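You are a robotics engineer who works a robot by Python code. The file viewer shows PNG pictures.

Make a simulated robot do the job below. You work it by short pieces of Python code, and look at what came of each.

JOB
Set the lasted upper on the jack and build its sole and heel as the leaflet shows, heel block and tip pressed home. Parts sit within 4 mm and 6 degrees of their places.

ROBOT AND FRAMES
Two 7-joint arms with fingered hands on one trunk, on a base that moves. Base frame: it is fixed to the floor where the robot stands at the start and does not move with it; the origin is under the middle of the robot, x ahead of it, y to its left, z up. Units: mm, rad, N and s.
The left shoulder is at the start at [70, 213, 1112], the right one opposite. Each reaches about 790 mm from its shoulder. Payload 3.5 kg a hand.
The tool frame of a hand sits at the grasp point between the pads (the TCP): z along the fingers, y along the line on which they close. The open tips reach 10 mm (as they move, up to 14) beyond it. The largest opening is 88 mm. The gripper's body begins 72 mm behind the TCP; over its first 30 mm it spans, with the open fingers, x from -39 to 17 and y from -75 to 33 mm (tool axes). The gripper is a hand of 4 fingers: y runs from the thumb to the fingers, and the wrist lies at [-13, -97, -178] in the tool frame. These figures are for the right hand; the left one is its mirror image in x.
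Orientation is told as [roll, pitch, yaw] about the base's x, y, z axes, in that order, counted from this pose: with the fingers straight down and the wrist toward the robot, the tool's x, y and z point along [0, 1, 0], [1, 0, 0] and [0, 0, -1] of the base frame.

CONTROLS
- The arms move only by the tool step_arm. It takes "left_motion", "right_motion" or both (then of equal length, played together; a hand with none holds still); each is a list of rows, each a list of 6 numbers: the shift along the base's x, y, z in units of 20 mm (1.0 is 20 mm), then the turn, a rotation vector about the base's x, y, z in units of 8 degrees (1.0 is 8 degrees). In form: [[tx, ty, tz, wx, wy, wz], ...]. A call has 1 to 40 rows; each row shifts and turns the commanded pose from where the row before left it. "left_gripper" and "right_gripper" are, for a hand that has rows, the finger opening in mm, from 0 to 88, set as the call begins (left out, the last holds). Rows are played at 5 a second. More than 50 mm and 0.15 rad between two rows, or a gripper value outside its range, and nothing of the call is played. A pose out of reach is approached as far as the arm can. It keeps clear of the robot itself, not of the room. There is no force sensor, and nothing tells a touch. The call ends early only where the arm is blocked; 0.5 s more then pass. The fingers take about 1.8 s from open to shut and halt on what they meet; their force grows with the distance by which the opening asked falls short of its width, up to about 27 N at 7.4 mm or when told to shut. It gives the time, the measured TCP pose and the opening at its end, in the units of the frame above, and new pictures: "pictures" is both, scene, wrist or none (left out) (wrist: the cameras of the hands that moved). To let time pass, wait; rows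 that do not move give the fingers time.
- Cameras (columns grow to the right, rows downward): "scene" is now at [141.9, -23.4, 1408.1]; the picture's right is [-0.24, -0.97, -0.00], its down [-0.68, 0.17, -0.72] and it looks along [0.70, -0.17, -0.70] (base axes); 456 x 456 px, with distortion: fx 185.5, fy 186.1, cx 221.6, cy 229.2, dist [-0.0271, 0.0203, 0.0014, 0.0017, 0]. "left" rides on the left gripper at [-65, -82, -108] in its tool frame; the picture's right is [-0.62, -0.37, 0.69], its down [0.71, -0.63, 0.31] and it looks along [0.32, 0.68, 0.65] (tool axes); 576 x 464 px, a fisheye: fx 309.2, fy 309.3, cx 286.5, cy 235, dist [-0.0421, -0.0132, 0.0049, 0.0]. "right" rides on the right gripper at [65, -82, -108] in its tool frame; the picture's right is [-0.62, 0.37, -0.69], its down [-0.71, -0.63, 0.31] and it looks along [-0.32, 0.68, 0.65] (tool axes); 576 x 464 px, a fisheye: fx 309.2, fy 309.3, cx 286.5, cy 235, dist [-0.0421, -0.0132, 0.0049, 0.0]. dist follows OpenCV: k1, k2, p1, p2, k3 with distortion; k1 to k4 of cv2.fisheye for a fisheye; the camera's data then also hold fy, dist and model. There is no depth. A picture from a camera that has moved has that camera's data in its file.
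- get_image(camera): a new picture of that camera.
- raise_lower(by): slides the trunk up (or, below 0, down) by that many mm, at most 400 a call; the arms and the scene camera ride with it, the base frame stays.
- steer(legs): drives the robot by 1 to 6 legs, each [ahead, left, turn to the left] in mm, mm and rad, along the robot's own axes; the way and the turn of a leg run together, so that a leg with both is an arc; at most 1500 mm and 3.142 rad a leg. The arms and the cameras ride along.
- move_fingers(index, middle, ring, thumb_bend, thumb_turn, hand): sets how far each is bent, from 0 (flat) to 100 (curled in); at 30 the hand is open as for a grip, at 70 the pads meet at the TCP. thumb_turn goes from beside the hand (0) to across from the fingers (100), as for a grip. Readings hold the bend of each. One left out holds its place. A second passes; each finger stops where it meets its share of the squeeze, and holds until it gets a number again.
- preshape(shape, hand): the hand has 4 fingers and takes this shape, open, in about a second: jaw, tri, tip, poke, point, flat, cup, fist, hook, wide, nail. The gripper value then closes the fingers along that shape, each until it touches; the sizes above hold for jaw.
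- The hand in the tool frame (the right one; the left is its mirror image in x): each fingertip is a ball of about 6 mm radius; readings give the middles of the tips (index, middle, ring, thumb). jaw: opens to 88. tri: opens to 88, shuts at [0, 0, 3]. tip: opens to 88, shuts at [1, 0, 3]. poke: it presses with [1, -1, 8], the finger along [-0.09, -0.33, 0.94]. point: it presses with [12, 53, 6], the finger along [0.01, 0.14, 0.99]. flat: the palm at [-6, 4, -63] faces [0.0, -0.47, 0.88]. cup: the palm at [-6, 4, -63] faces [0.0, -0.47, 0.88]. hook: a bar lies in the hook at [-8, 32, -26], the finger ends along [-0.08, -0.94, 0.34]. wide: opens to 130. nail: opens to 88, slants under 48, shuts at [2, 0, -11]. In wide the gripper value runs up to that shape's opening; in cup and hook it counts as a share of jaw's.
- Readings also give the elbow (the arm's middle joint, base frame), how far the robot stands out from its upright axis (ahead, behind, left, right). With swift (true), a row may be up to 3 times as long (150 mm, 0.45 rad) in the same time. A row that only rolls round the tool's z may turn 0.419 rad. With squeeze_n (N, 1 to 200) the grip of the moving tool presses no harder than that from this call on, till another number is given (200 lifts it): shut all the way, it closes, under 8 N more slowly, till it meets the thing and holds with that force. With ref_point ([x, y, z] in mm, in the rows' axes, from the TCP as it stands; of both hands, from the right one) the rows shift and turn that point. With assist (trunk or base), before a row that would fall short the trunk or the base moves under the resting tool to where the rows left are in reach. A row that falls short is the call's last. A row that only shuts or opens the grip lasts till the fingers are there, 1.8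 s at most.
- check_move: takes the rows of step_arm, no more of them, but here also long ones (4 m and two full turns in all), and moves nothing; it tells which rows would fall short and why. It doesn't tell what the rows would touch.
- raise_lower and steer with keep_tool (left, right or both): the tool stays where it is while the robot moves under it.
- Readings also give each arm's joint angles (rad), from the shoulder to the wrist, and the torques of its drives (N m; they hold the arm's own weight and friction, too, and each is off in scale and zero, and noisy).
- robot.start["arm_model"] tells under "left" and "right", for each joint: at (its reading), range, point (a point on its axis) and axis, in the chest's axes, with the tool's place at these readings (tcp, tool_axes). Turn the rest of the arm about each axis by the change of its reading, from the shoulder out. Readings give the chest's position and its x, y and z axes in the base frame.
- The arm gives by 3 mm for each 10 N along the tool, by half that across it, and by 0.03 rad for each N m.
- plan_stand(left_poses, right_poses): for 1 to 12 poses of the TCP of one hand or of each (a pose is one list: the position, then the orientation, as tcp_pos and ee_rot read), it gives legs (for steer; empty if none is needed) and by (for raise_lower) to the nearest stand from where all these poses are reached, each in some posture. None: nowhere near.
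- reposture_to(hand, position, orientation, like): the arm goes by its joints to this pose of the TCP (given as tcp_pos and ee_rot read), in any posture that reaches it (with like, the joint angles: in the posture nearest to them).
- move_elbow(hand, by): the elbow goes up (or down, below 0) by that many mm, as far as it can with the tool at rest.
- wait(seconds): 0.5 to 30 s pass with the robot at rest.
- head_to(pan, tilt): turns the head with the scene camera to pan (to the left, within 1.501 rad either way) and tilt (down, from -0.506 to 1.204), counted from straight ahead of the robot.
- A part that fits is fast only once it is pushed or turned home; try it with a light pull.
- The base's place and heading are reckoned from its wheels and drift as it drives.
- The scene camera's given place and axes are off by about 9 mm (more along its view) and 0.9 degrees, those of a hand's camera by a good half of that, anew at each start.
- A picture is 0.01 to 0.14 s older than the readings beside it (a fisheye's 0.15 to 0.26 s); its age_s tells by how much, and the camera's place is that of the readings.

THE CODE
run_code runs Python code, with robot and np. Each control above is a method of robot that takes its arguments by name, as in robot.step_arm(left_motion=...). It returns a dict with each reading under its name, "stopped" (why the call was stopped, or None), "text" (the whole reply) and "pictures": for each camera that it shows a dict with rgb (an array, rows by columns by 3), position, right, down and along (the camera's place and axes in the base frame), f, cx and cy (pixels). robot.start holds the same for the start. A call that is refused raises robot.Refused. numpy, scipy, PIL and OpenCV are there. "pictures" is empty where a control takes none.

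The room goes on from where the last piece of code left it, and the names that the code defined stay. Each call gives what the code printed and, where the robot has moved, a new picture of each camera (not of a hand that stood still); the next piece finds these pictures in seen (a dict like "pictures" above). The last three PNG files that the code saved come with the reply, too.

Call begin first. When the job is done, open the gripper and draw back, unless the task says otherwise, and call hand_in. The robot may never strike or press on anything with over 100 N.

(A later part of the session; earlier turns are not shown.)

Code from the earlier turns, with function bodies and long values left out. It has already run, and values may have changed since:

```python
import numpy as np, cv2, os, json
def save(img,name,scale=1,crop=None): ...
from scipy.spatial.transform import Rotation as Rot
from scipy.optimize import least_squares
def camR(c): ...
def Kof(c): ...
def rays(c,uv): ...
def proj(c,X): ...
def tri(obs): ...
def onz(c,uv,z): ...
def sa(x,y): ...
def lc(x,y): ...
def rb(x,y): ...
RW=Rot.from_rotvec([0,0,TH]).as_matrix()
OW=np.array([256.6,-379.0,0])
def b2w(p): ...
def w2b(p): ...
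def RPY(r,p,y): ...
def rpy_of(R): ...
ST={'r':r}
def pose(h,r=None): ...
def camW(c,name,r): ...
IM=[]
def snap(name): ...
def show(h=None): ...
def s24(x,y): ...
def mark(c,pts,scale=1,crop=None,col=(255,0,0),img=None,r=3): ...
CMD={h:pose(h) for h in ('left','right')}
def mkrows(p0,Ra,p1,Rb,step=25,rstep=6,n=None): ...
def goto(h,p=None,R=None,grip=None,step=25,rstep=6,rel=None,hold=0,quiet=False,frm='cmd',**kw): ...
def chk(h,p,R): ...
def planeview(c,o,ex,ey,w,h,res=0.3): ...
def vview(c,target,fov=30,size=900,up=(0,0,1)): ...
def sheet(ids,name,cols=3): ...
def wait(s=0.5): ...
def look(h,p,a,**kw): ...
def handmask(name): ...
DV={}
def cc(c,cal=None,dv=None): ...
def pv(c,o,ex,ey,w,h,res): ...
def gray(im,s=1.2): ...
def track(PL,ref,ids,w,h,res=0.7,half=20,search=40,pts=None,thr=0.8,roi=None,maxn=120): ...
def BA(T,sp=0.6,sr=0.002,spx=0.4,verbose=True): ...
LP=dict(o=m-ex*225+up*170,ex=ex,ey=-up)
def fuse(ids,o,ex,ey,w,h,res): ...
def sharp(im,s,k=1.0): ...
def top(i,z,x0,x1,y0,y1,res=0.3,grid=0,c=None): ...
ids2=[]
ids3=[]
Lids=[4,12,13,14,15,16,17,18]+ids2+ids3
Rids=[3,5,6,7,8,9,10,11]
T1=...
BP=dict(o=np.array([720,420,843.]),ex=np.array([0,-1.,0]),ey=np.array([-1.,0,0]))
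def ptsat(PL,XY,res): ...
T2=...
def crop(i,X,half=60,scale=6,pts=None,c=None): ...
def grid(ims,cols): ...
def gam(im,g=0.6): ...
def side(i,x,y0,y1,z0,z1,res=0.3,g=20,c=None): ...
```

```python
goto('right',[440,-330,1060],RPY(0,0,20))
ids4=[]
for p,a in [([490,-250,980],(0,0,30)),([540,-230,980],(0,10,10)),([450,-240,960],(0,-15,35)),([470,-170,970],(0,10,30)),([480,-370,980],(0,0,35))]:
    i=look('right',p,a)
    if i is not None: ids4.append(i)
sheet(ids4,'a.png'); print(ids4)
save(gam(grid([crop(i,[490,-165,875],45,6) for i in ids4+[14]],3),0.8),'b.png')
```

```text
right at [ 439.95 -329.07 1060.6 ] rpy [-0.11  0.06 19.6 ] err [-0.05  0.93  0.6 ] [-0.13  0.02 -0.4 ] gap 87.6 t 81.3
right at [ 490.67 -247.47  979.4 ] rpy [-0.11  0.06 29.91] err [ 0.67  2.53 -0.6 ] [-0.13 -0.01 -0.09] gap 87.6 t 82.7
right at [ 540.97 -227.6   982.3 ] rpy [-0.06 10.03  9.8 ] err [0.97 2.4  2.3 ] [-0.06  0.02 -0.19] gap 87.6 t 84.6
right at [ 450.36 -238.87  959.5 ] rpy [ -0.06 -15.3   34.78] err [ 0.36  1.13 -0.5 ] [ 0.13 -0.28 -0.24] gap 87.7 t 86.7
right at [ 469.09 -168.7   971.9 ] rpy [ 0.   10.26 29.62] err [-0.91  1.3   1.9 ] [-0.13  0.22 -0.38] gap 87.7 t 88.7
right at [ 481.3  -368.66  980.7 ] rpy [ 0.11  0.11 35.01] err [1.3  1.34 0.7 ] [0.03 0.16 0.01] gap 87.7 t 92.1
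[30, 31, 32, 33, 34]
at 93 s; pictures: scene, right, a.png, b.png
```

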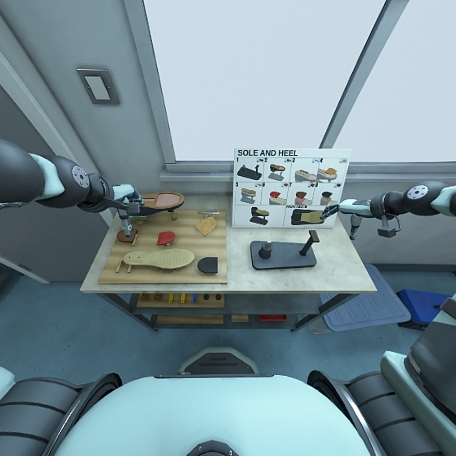

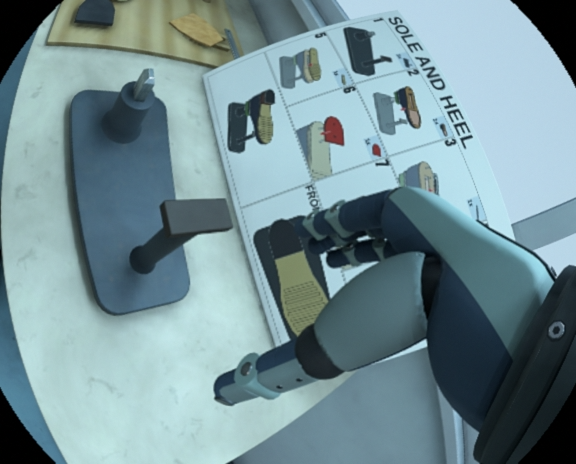

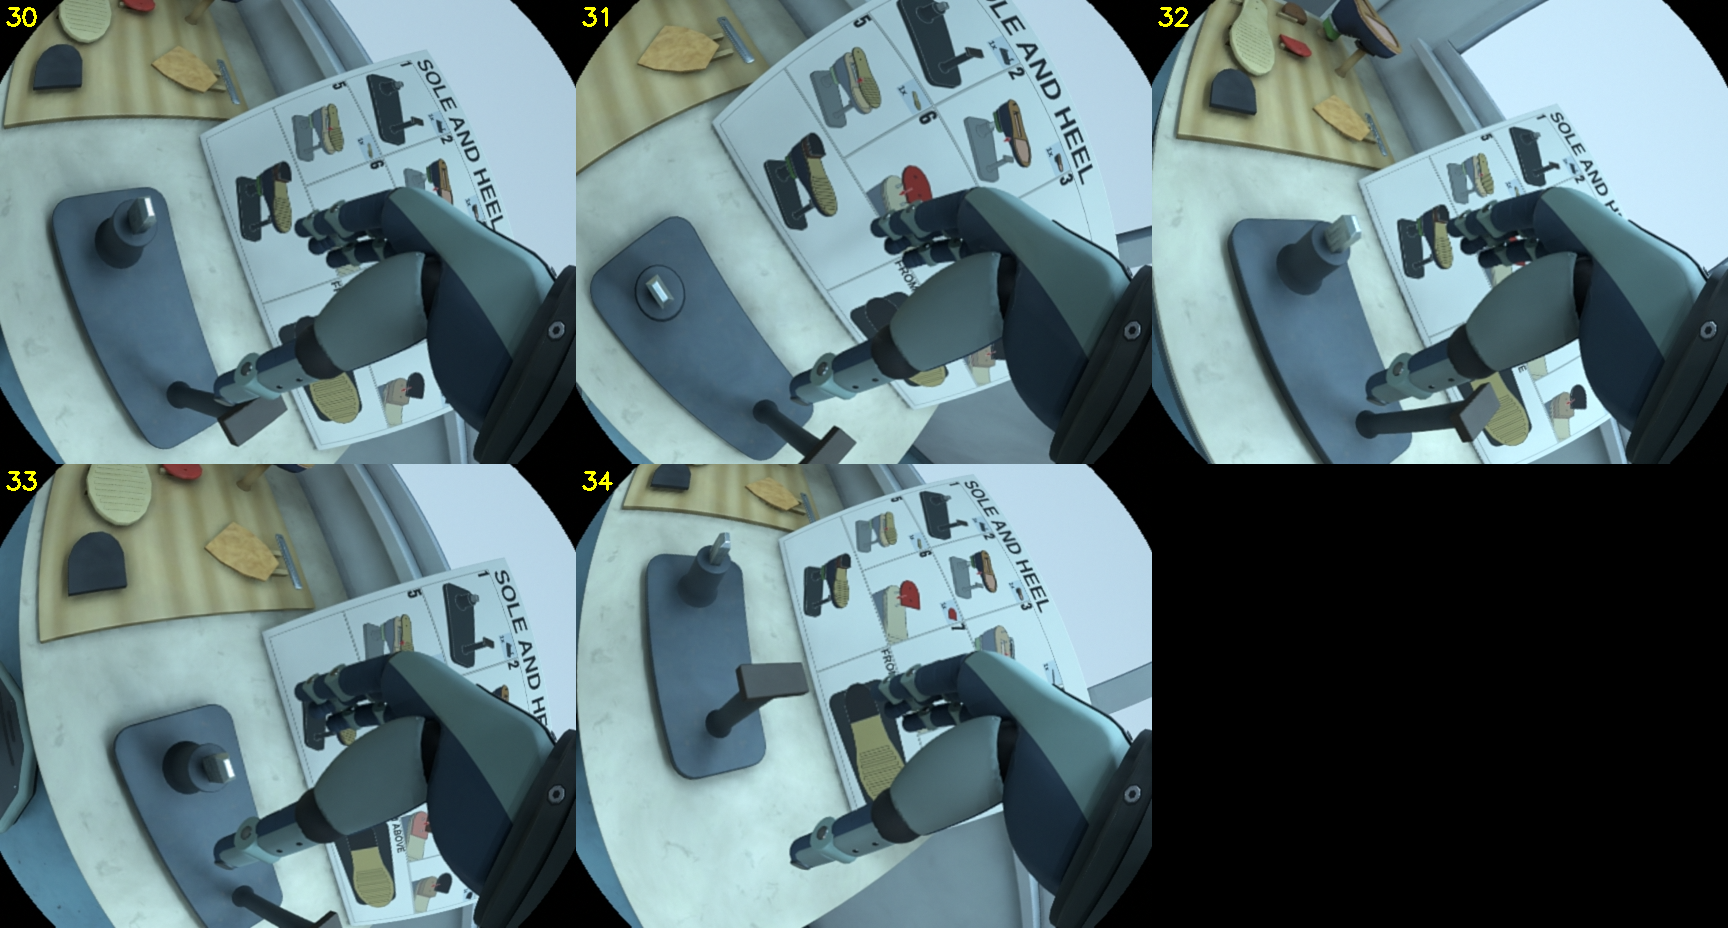

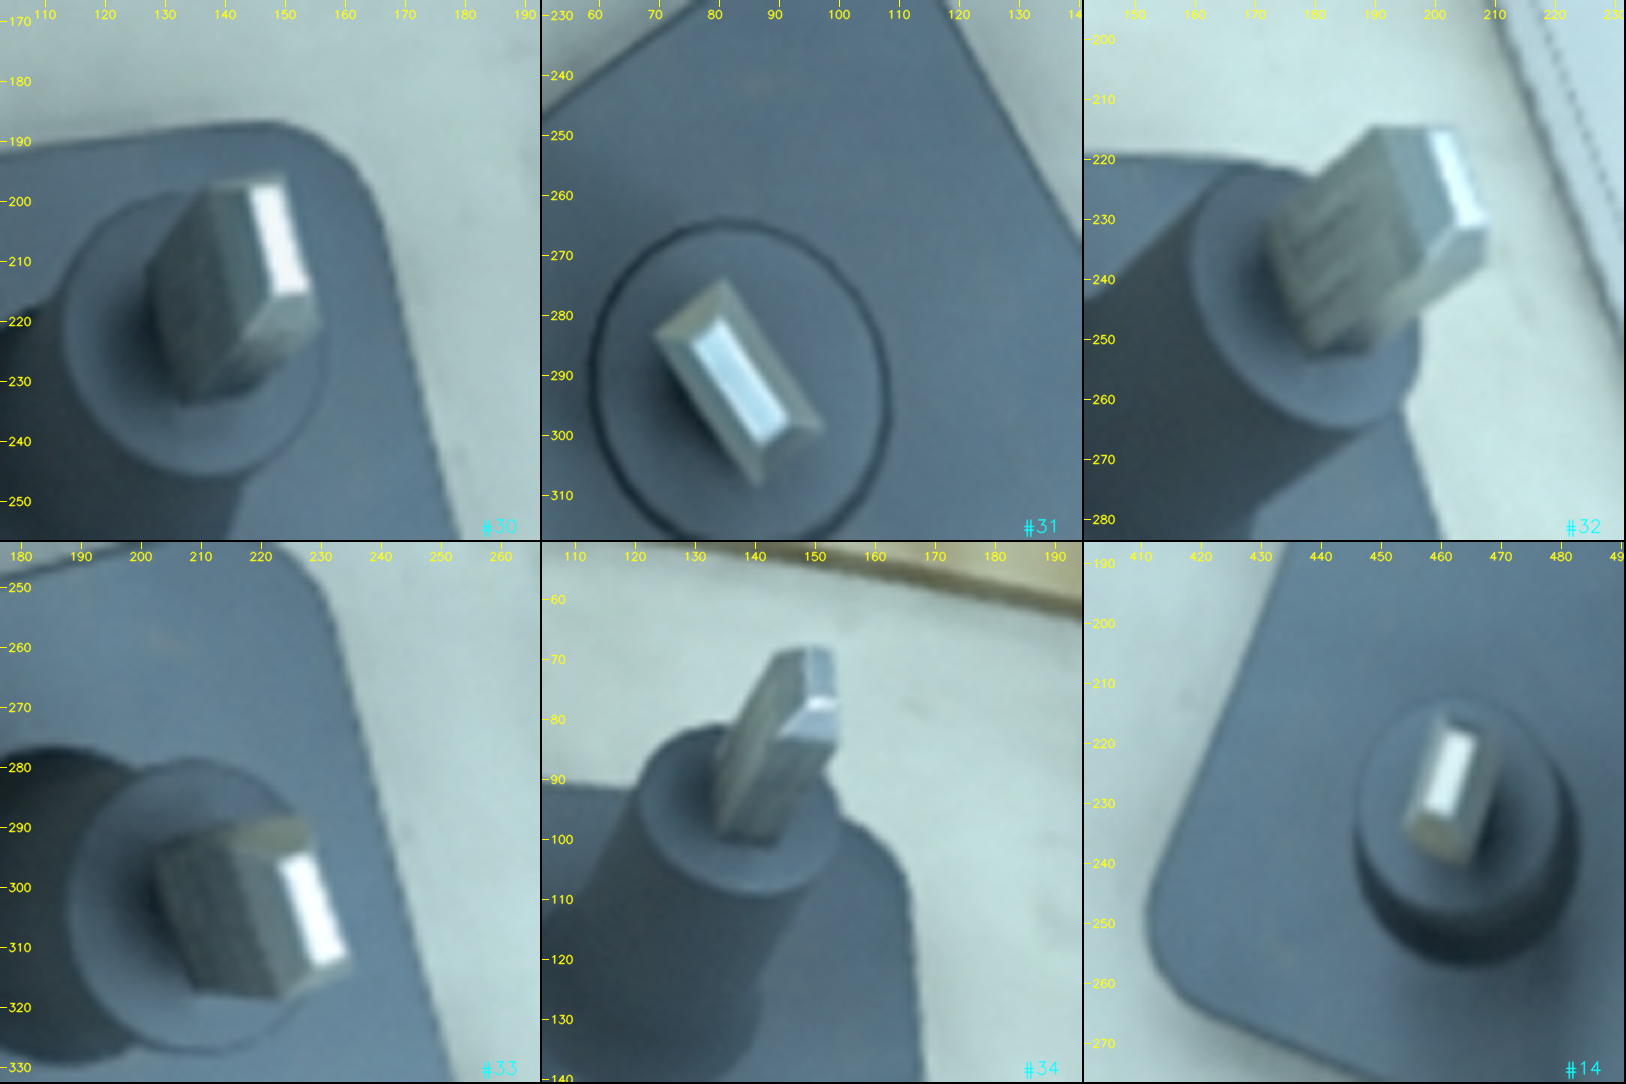

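```python
Rids+=ids4
T1=track(LP,10,Lids+Rids,450,350,roi=(30,40,440,325),search=20,thr=0.85)+track(LP,16,Lids+Rids,450,350,roi=(20,140,160,335),search=20,thr=0.85,maxn=20,half=16)
BA(T1+T2,spx=0.25,sp=0.5,sr=0.0015,verbose=False)
for i in ids4: print(i,DV[i][:3],np.degrees(DV[i][3:]))
def TR(d,pr=True):
    X,e=tri([(cc(i),uv) for i,uv in d.items()])
    if pr: print(X,[float(a) for a in e])
    return X
print('tang top'); TANG=TR({30:(149,206),31:(83.7,291),32:(203.2,223.5),33:(228.8,303.4),34:(150.6,73.2),14:(461.7,225)})
print('foot corner near-right');TR({30:(132.5,234.3),32:(178.5,254),33:(209,317),34:(133.5,100.5)})
print('chamfer near-right');TR({30:(142.7,223),31:(86.5,308.5),32:(197.5,238),33:(223,318.5),34:(144,83)})
print('chamfer far-right');TR({30:(156,220),31:(97.5,299),32:(208.7,237),33:(235,312),34:(153.8,83.3)})
print('chamfer near-left');TR({30:(137,197),31:(69,283),32:(189.5,214.7),33:(215.5,293),34:(143.5,69)})
save(gam(grid([top(i,835,410,580,-370,-90,0.35,20) for i in (30,31,34,10)],2),0.9),'a.png')
save(gam(grid([crop(i,[500,-310,910],55,5) for i in [30,32,34,10,9,8]],3),0.7),'b.png')
```

```text
cost 528.6607786749314 n 3158 it 8
left [-1.34  5.1  -0.43] [ 0.31 -0.4   0.12] sd [0.55 0.44 0.54] [0.05 0.06 0.04]
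right [-1.8  -0.32  4.96] [ 0.17 -0.03 -0.06] sd [0.47 0.4  0.54] [0.05 0.05 0.05]
scene [ 0. -0. -0.] [0. 0. 0.] sd [6. 6. 6.] [0.86 0.86 0.86]
30 [-0.22  0.97 -0.03] [-0.    0.03  0.14]
31 [-0.25 -0.99  0.33] [-0.04  0.06 -0.07]
32 [ 0.69 -0.1  -0.5 ] [ 0.    0.05 -0.02]
33 [-0.46  0.52  0.55] [-0.11 -0.03  0.06]
34 [-0.23 -0.26  0.21] [ 0.1   0.   -0.02]
tang top
[ 473.3  -171.42  910.99] [0.6, 0.4, 0.7, 0.4, 0.1, 0.8]
foot corner near-right
[ 468.53 -180.23  882.64] [0.2, 0.6, 0.4, 0.3]
chamfer near-right
[ 468.38 -180.08  906.17] [0.3, 0.2, 0.2, 0.2, 0.3]
chamfer far-right
[ 477.92 -179.74  906.93] [0.6, 0.5, 0.6, 1.2, 0.4]
chamfer near-left
[ 468.74 -162.39  906.44] [0.2, 0.7, 0.6, 0.6, 0.2]
at 93 s; pictures: a.png, b.png
```

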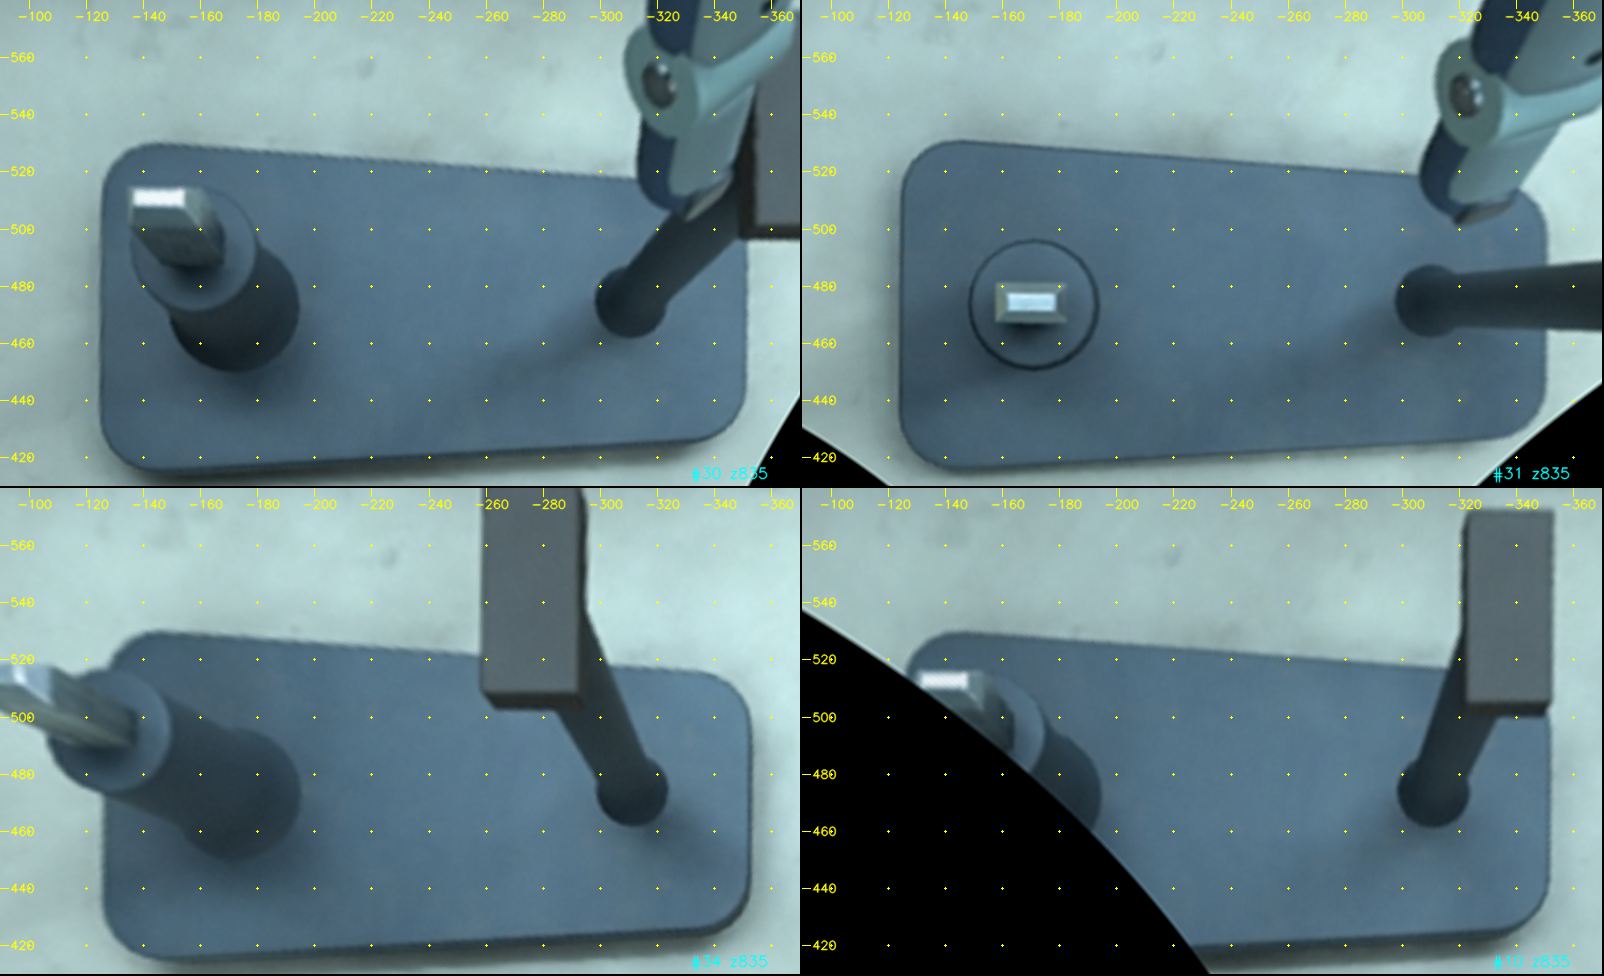

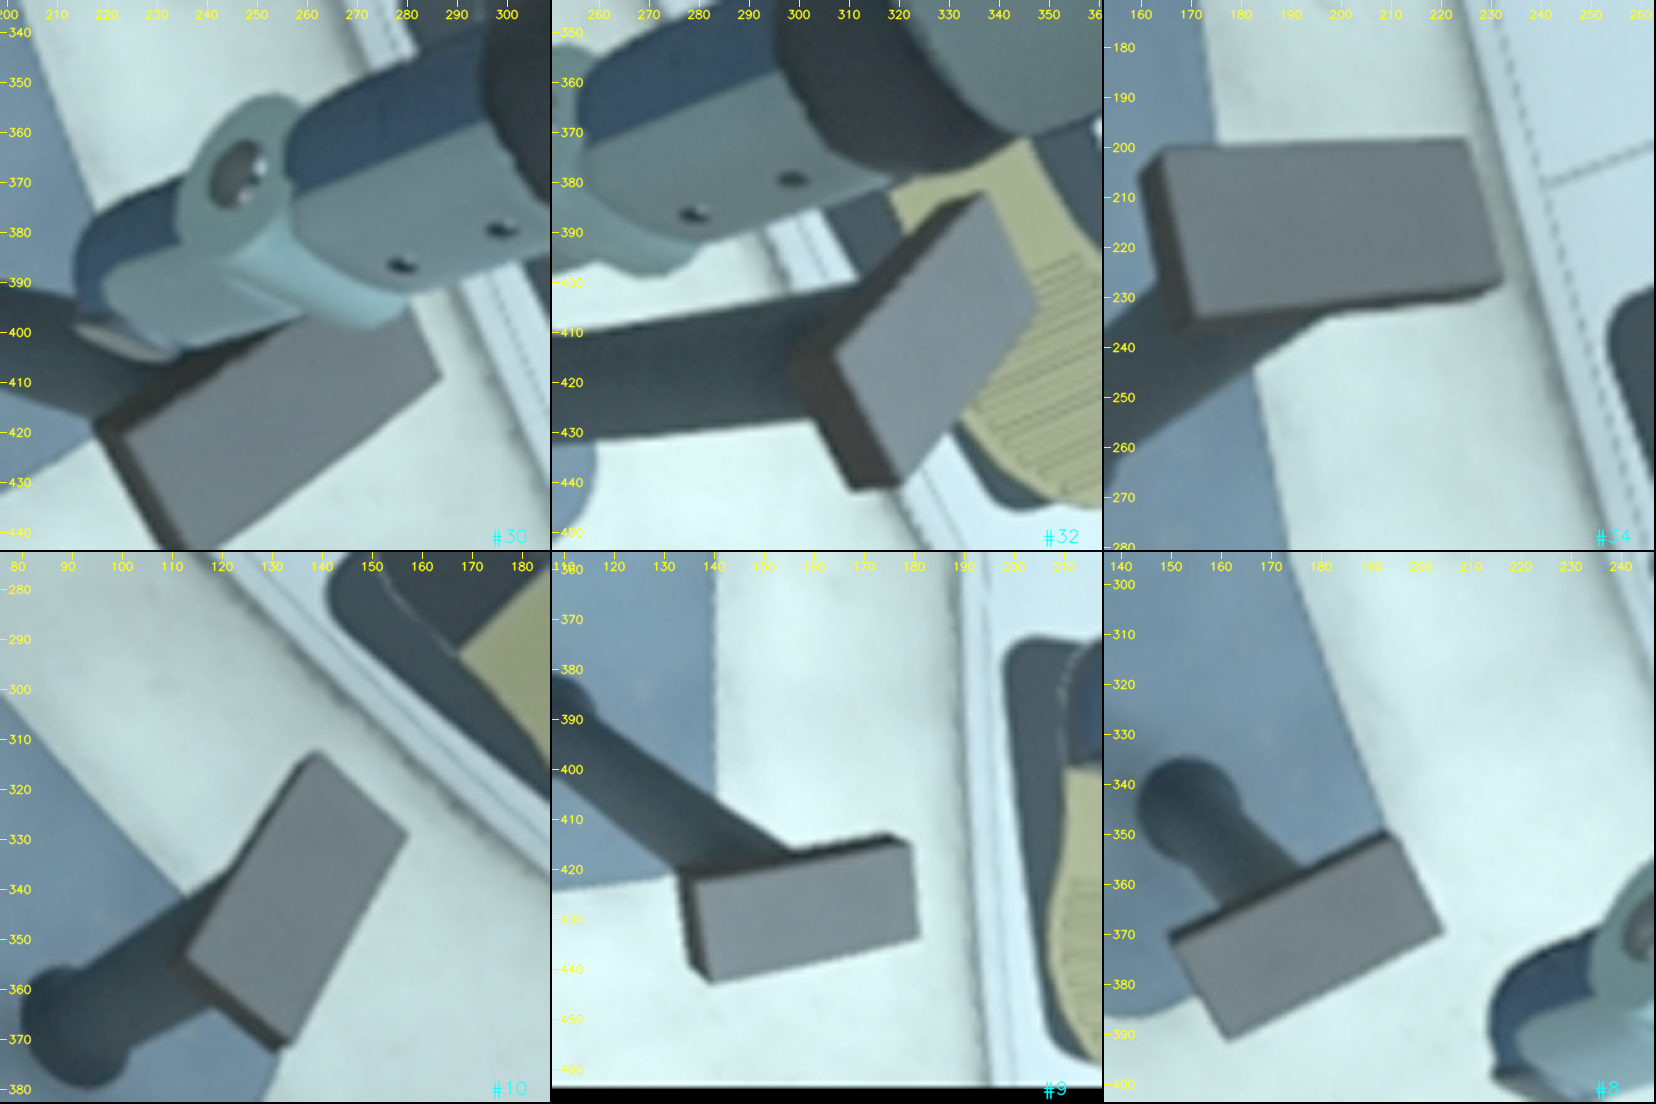

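```python
goto('right',[450,-370,1060],RPY(0,0,10))
tr=[TR({30:(223.5,421),32:(307,414.5),34:(164,200),10:(113.5,353.5),9:(136,422.5),8:(150.3,372.5)}),
TR({32:(320.5,440.5),34:(171,234.3),10:(134,371.5),9:(139.3,443),8:(161.3,391.3)}),
TR({30:(287.3,409),32:(348.3,406),34:(232.3,227),10:(157.5,329),9:(181.3,433.5),8:(204.8,369.3)}),
TR({32:(337,381.7),34:(224.7,198),10:(139.3,312),9:(179.3,415),8:(194.5,350.5)})]
TOE=np.mean(tr,0); print(TOE, 'yaw',np.degrees(np.arctan2((TOE-TANG)[0],-(TOE-TANG)[1])))
UP=dict(o=np.array([720,410,938.5]),ex=np.array([0,-1.,0]),ey=np.array([-1.,0,0]))
save(gam(grid([crop(i,[645,338,948],35,8) for i in [22,21,20,4]]+[crop(i,[645,190,938],70,4) for i in [22,12]],3),0.8),'a.png')
save(gam(grid([crop(i,[645,185,870],40,7) for i in [23,19,24,25,27,32]],3),0.7),'b.png')
```

```text
right at [ 448.9  -369.04 1059.9 ] rpy [ 0.06 -0.29  9.74] err [-1.1   0.96 -0.1 ] [ 0.11 -0.27 -0.26] gap 87.7 t 94.1
[ 453.23 -301.54  941.28] [0.3, 0.4, 0.5, 0.7, 0.7, 0.0]
[ 453.42 -320.66  940.59] [0.4, 0.3, 0.9, 0.5, 0.3]
[ 496.34 -320.98  940.78] [0.3, 0.9, 0.6, 0.3, 0.6, 0.3]
[ 495.96 -301.69  941.21] [0.1, 0.0, 0.4, 0.2, 0.3]
[ 474.74 -311.22  940.97] yaw 0.5884536947959419
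at 94 s; pictures: scene, right, a.png, b.png
```

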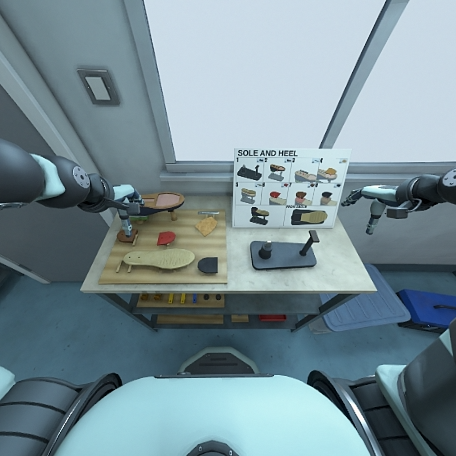

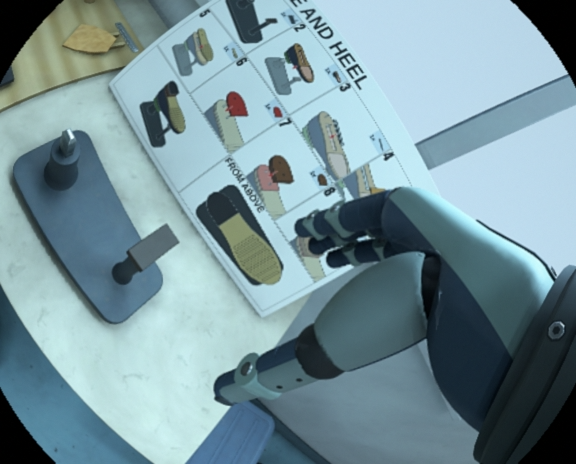

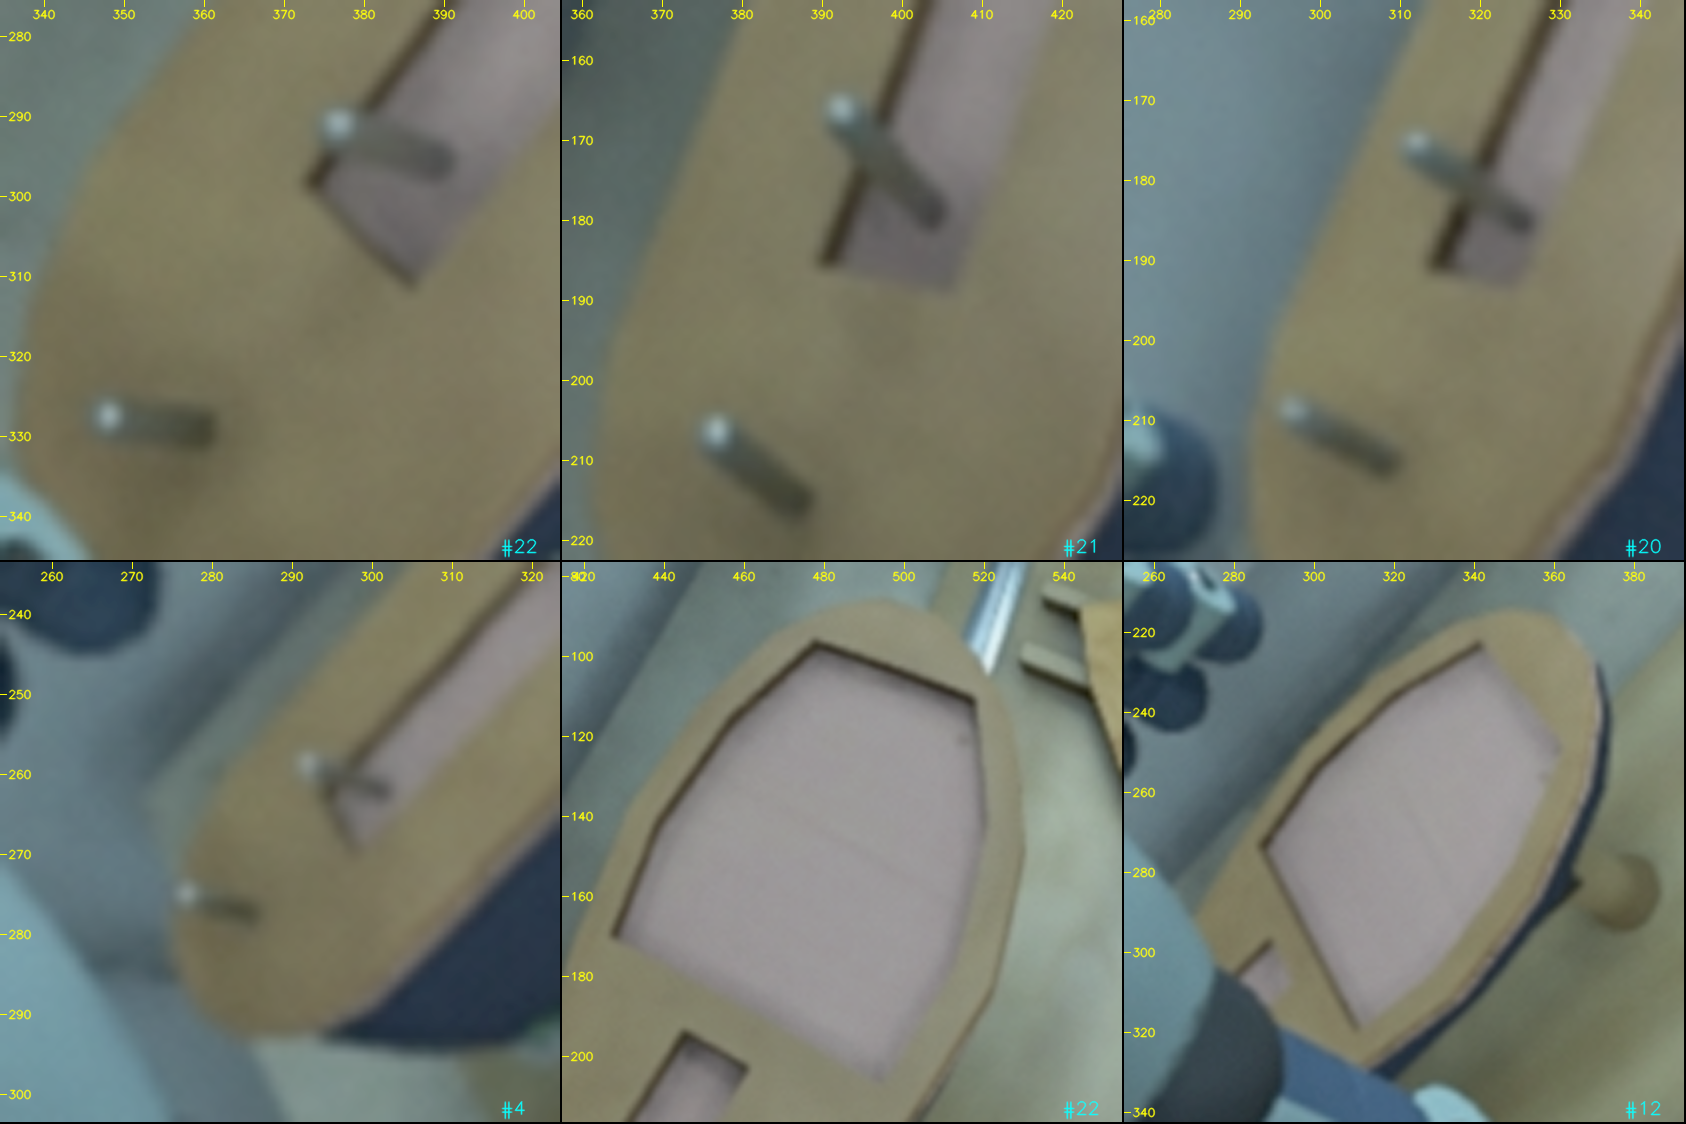

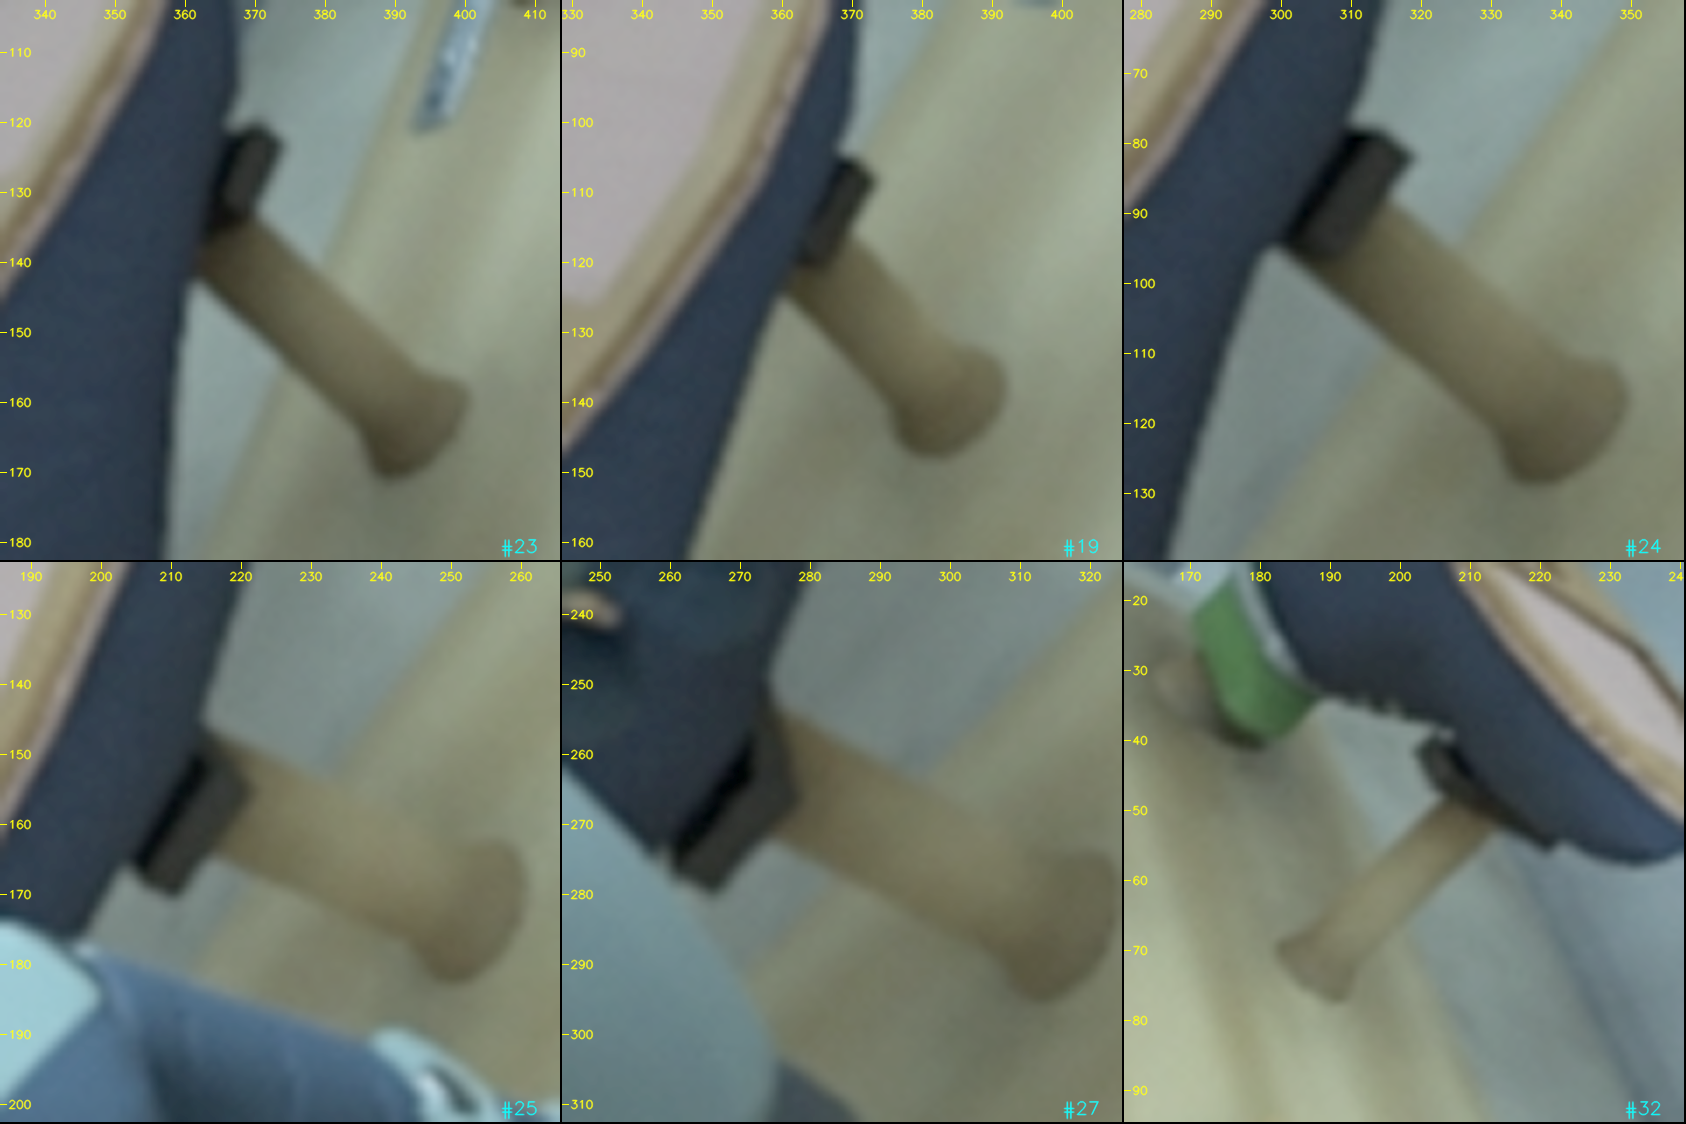

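```python
U={}
U['pinR']=TR({22:(348,327.4),21:(376.8,206.4),20:(296.6,208.7),4:(276.8,275)})
U['pinF']=TR({22:(376.8,290.9),21:(392.4,166),20:(312.1,175.1),4:(292.1,258.7)})
print('feet');TR({22:(359.5,329.2),21:(386.7,215.2),20:(308.5,215.3),4:(284.8,277.3)});TR({22:(389.5,295.8),21:(403.5,179),20:(325.3,185.3),4:(301.2,262)})
print('groove rear far');U['gRF']=TR({22:(372,298.5),21:(389,186),20:(313.2,191.3)})
print('cav');U['cTF']=TR({22:(477.5,95.5),12:(342,222)}); U['cRF']=TR({22:(426.3,170.3),12:(286,273.5)});U['cRN']=TR({22:(494.5,206.5),12:(311.5,320)});U['cTN']=TR({22:(518.5,110),12:(362.5,249.5)})
print('rest low near toe corner');TR({23:(373.8,123),19:(373.5,108.5),24:(318.8,82),25:(221.2,155.3),27:(278.3,266)})
print('rest low near heel corner');TR({19:(365.7,120.5),24:(307.5,97),25:(210.3,170.3),27:(266,279.7)})
print('rest top near toe');TR({23:(370.3,120.3),19:(369.5,105.2),24:(313,78.3),25:(215.5,152),27:(271.5,262.5)})
```

```text
[647.9  356.35 953.98] [0.3, 0.3, 0.4, 0.3]
[647.86 323.09 953.74] [0.4, 0.6, 0.6, 0.0]
feet
[648.12 356.58 937.65] [0.5, 0.4, 0.6, 0.5]
[648.08 323.64 933.77] [0.8, 0.3, 0.5, 0.7]
groove rear far
[656.4  333.22 936.93] [0.3, 0.5, 0.4]
cav
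[673.23 144.08 936.46] [0.2, 0.2]
[681.19 228.88 936.98] [0.2, 0.2]
[616.   228.08 936.08] [0.3, 0.2]
[631.62 144.76 937.48] [0.3, 0.2]
rest low near toe corner
[629.23 174.38 890.54] [0.1, 0.2, 0.1, 0.4, 0.4]
rest low near heel corner
[629.49 193.12 890.86] [0.5, 0.4, 0.3, 0.4]
rest top near toe
[630.39 174.73 897.1 ] [0.8, 0.1, 0.3, 0.3, 0.6]
at 94 s; pictures: none, as the robot has not moved
```

```python
src='''
REFC=cc(10); REFL=pv(REFC,LP['o'],LP['ex'],LP['ey'],450,350,0.7); REFG=gray(fuse([3,5,6,7,8,10,11,13,14,16,30,31],LP['o'],LP['ex'],LP['ey'],450,350,0.7))
_m=np.zeros(REFG.shape,np.uint8); _m[75:455,60:600]=255
REFP=cv2.goodFeaturesToTrack(REFG,150,0.02,16,mask=_m,blockSize=18).reshape(-1,2).astype(int)
def leafobs(i,search=30,half=18,thr=0.8,res=0.7):
    c=cc(i); im,mk,uv=pv(c,LP['o'],LP['ex'],LP['ey'],450,350,res); G=gray(im)
    mk=cv2.erode(mk,np.ones((2*half+3,)*2,np.uint8),borderValue=0); Xs=[];us=[]
    for x,y in REFP:
        t=REFG[y-half:y+half+1,x-half:x+half+1]; x0=max(0,x-half-search);y0=max(0,y-half-search)
        s=G[y0:y+half+search+1,x0:x+half+search+1]
        q=cv2.matchTemplate(s,t,cv2.TM_CCOEFF_NORMED); _,mx,_,(a,b)=cv2.minMaxLoc(q)
        if mx<thr or a in(0,q.shape[1]-1) or b in(0,q.shape[0]-1): continue
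        X,Y=x0+a+half,y0+b+half
        if mk[Y,X]==0: continue
        n=q[b-1:b+2,a-1:a+2]; g=np.array([n[1,2]-n[1,0],n[2,1]-n[0,1]])/2
        H=np.array([[n[1,2]-2*n[1,1]+n[1,0],(n[2,2]+n[0,0]-n[0,2]-n[2,0])/4],[0,n[2,1]-2*n[1,1]+n[0,1]]]);H[1,0]=H[0,1]
        d=-np.linalg.solve(H,g)
        if np.abs(d).max()>1.5: continue
        us.append(proj(c,LP['o']+(X+d[0])*res*LP['ex']+(Y+d[1])*res*LP['ey'])); Xs.append(LP['o']+x*res*LP['ex']+y*res*LP['ey'])
    return np.array(Xs),np.array(us)
def xf_cam(c,g,piv):
    Rz=Rot.from_rotvec([0,0,g[2]]).as_matrix(); t=np.array([g[0],g[1],0]); d=dict(c)
    for k in ('position','tcp'):
        if k in d: d[k]=Rz@(c[k]-piv)+piv+t
    for k in ('right','down','along','R'):
        if k in d: d[k]=Rz@c[k]
    return d
def reloc(ids,apply=True,also=(),search=30,extra=None):
    global OW,RW
    piv=np.array([500,-170,0.])
    ob={i:leafobs(i,search) for i in ids}; ob={i:v for i,v in ob.items() if len(v[0])>=5}
    for i,(X,u) in (extra or {}).items():
        ob[i]=(np.vstack([ob[i][0],X]),np.vstack([ob[i][1],u])) if i in ob else (np.array(X),np.array(u))
    use=list(ob)
    if not use: print('no leaflet seen'); return
    def f(x):
        o=[]
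        for j,i in enumerate(use):
            dv=x[3+6*j:9+6*j]*[1,1,1,.001,.001,.001]
            e=(proj(cc(xf_cam(IM[i],x[:3]*[1,1,.001],piv),None,dv),ob[i][0])-ob[i][1])/0.3
            n2=(e**2).sum(1,keepdims=True)+1e-9; o.append((e*np.sqrt(4*np.log1p(n2/4)/n2)).ravel())
            o.append(x[3+6*j:9+6*j]/[.5,.5,.5,1.3,1.3,1.3])
        o.append(x[:3]/[20,20,20] if apply else x[:3]*100)
        return np.concatenate(o)
    s=least_squares(f,np.zeros(3+6*len(use))); g=s.x[:3]*[1,1,.001]
    print('reloc shift',g[:2],'yaw %.2f'%np.degrees(g[2]),{i:len(ob[i][0]) for i in use},'cost %.1f'%(2*s.cost))
    for j,i in enumerate(use):
        DV[i]=s.x[3+6*j:9+6*j]*[1,1,1,.001,.001,.001]; print('  ',i,DV[i][:3],np.degrees(DV[i][3:]))
    if apply:
        Rz=Rot.from_rotvec([0,0,g[2]]).as_matrix(); t=np.array([g[0],g[1],0])
        for i in set(ids)|set(also): IM[i]=xf_cam(IM[i],g,piv)
        for h in CMD: CMD[h]=(Rz@(CMD[h][0]-piv)+piv+t,Rz@CMD[h][1])
        o=w2b(Rz.T@(np.zeros(3)-piv-t)+piv); RW=RW@Rz.T; OW=o
def basepos():
    x,y,h=ST['r']['robot x, y, heading']; p=b2w([x,y,0]); return p[0],p[1],h-np.arctan2(RW[1,0],RW[0,0])
def drive(x,y):
    bx,by,h=basepos(); d=Rot.from_rotvec([0,0,-h]).apply([x-bx,y-by,0])
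    r=robot.steer(legs=[[float(d[0]),float(d[1]),0.0]]); ST['r']=r; wait(1.0)
    for hh in CMD: CMD[hh]=pose(hh)
    print('base',np.array(basepos()),'stopped',r['stopped'])
'''
open('rl.py','w').write(src); exec(src)
i=snap('right')['id']; reloc([i],apply=False)
r=robot.head_to(pan=1.1,tilt=0.9); ST['r']=r
save(r['pictures']['scene']['rgb'],'a.png',2); print(basepos())
```

```text
reloc shift [0. 0.] yaw 0.00 {35: 94} cost 15.0
   35 [ 0.69  0.86 -0.52] [-0.03 -0.02  0.08]
(np.float64(-0.19673283426459043), np.float64(0.03600266548798001), np.float64(2.7755575615628914e-17))
at 96 s; pictures: scene, a.png
```

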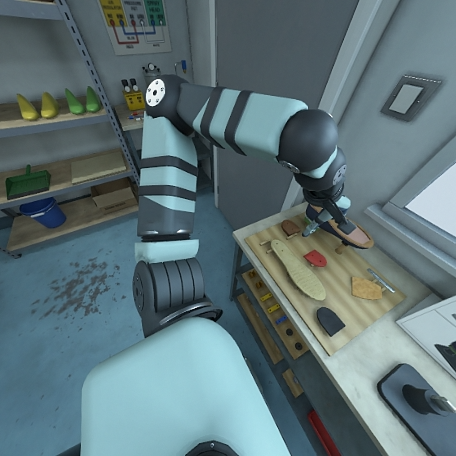

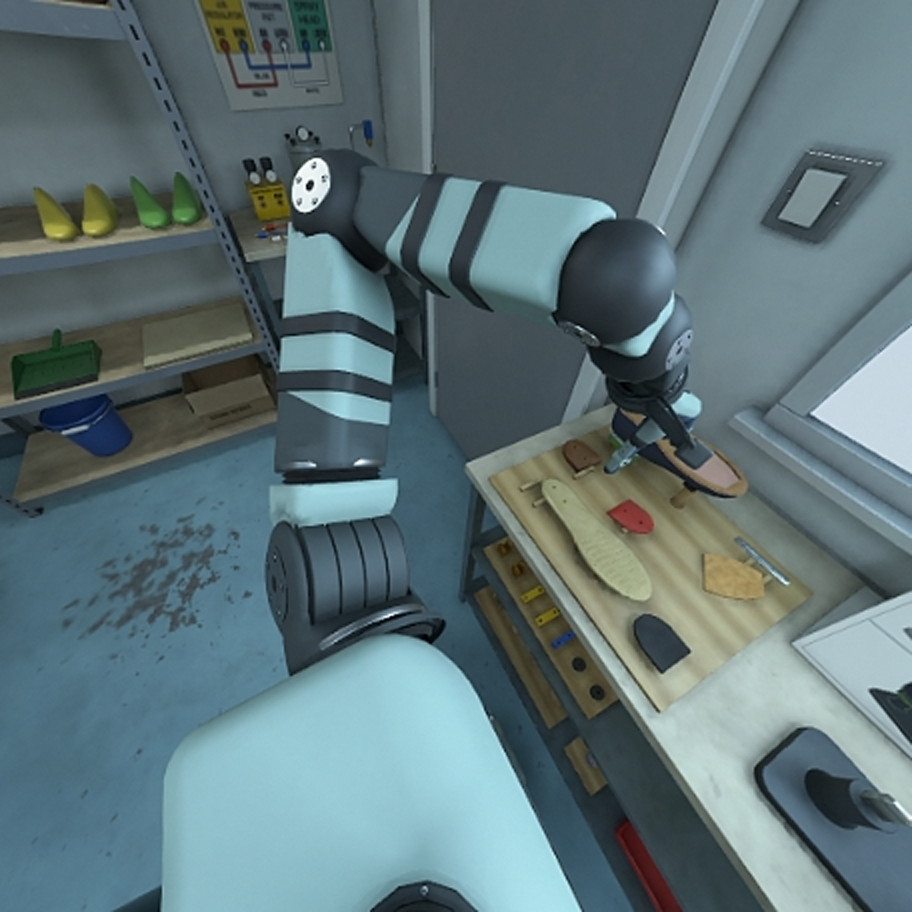

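```python
ST['r']=robot.head_to(pan=0.0,tilt=0.95)
goto('left',[400,300,1100],RPY(0,0,0))
drive(20,370)
a=look('right',[520,-40,1060],(0,0,-5)); b=look('right',[560,60,1050],(0,0,-35))
reloc([a,b]); show()
sheet([a,b],'a.png',2)
```

```text
left at [ 401.84  300.37 1100.2 ] rpy [-0.34  0.   -0.17] err [1.84 0.37 0.2 ] [-0.34  0.   -0.17] gap 87.8 t 99.1
base [ 16.3  370.72  -0.  ] stopped None
right at [ 519.03  -43.04 1059.  ] rpy [-0.23 -0.23 -5.16] err [-0.97 -3.04 -1.  ] [-0.25 -0.21 -0.16] gap 87.7 t 104.4
right at [ 560.01   58.14 1049.3 ] rpy [  0.11  -0.34 -35.18] err [ 0.01 -1.86 -0.7 ] [-0.1  -0.35 -0.18] gap 87.7 t 106.4
reloc shift [3.53 0.22] yaw 0.04 {36: 20, 37: 17} cost 10.3
   36 [0.25 0.61 0.45] [ 0.03 -0.05  0.06]
   37 [-0.25 -0.61  0.  ] [-0.04 -0.02 -0.05]
left p [ 424.65  666.53 1101.  ] rpy [-0.34 -0.11 -0.42] gap 87.8 q [ 2.85  1.14  1.06  2.2   1.48 -0.25 -0.57] chest z 1111.6 t 106.9 stopped None
right p [ 563.97   58.9  1048.2 ] rpy [  0.06  -0.52 -34.96] gap 87.7 q [ 2.66 -0.31 -0.49  1.82 -0.24 -0.35  0.59] chest z 1111.6 t 106.9 stopped None
at 107 s; pictures: scene, right, left, a.png
```

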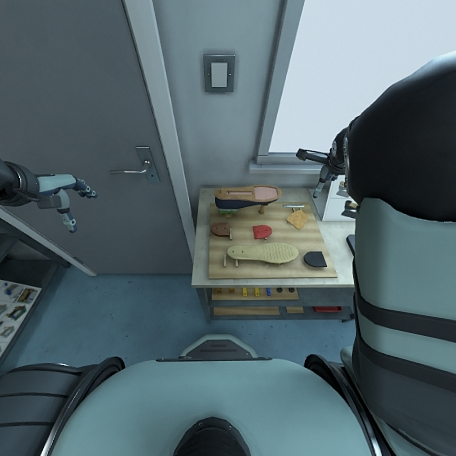

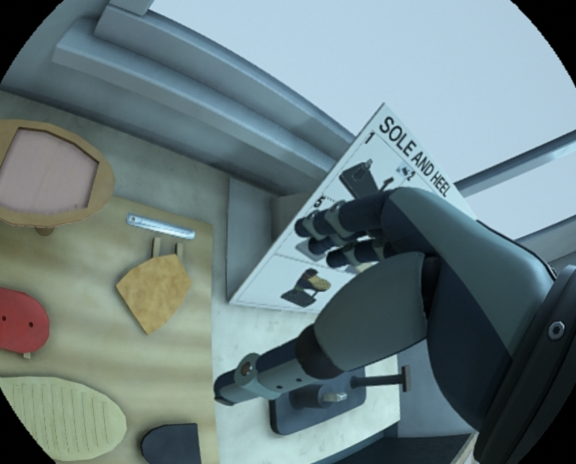

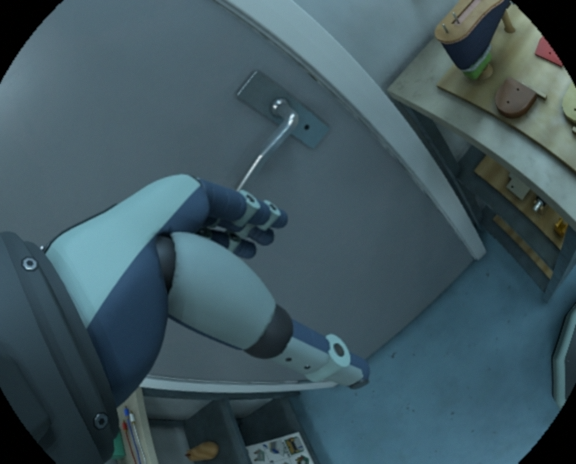

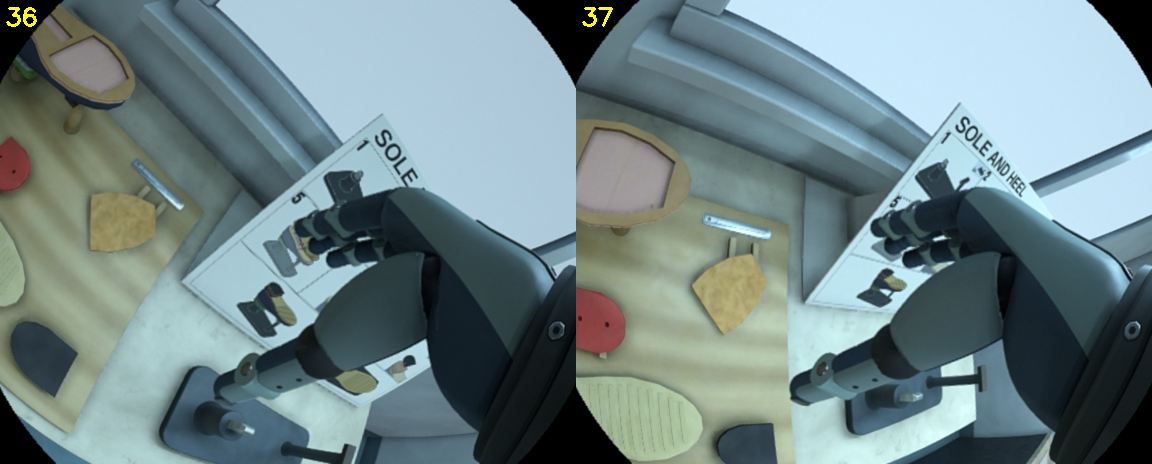

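```python
def settle(h,tol=0.7,rtol=0.25,n=2):
    for k in range(n):
        p,R=CMD[h]; pm,Rm=pose(h); e=pm-p; er=np.degrees(Rot.from_matrix(Rm@R.T).as_rotvec())
        if np.abs(e).max()<tol and np.abs(er).max()<rtol: break
        goto(h,p,R,frm='meas',quiet=True,hold=1)
    pm,Rm=pose(h); print(h,'settled',pm,rpy_of(Rm))
a=look('right',[630,190,1030],(0,0,0))
goto('right',[648,288,1000],RPY(0,0,0)); settle('right'); wait(); b=snap('right')['id']
Upts=np.array(list(U.values()))
save(grid([crop(a,[648,250,940],150,3,Upts),crop(b,[648,280,940],150,3,Upts)],2),'a.png')
print(chk('right',[648,288,917],RPY(0,0,0)))
```

```text
right at [ 631.29  187.32 1028.7 ] rpy [-0.23  0.23 -0.01] err [ 1.29 -2.68 -1.3 ] [-0.23  0.23 -0.01] gap 87.7 t 109.0
right at [648.43 284.72 999.7 ] rpy [-0.34  0.23 -0.07] err [ 0.43 -3.28 -0.3 ] [-0.34  0.23 -0.07] gap 87.7 t 110.9
right settled [648.23 286.99 998.7 ] [ 0.17 -0.23 -0.01]
every row is in reach
right fingertips at the last pose, as now bent (base frame): [[886.0, 33.0, 914.0], [890.0, 20.0, 913.0], [892.0, 6.0, 916.0], [790.0, 10.0, 915.0]]
at 113 s; pictures: scene, right, a.png
```

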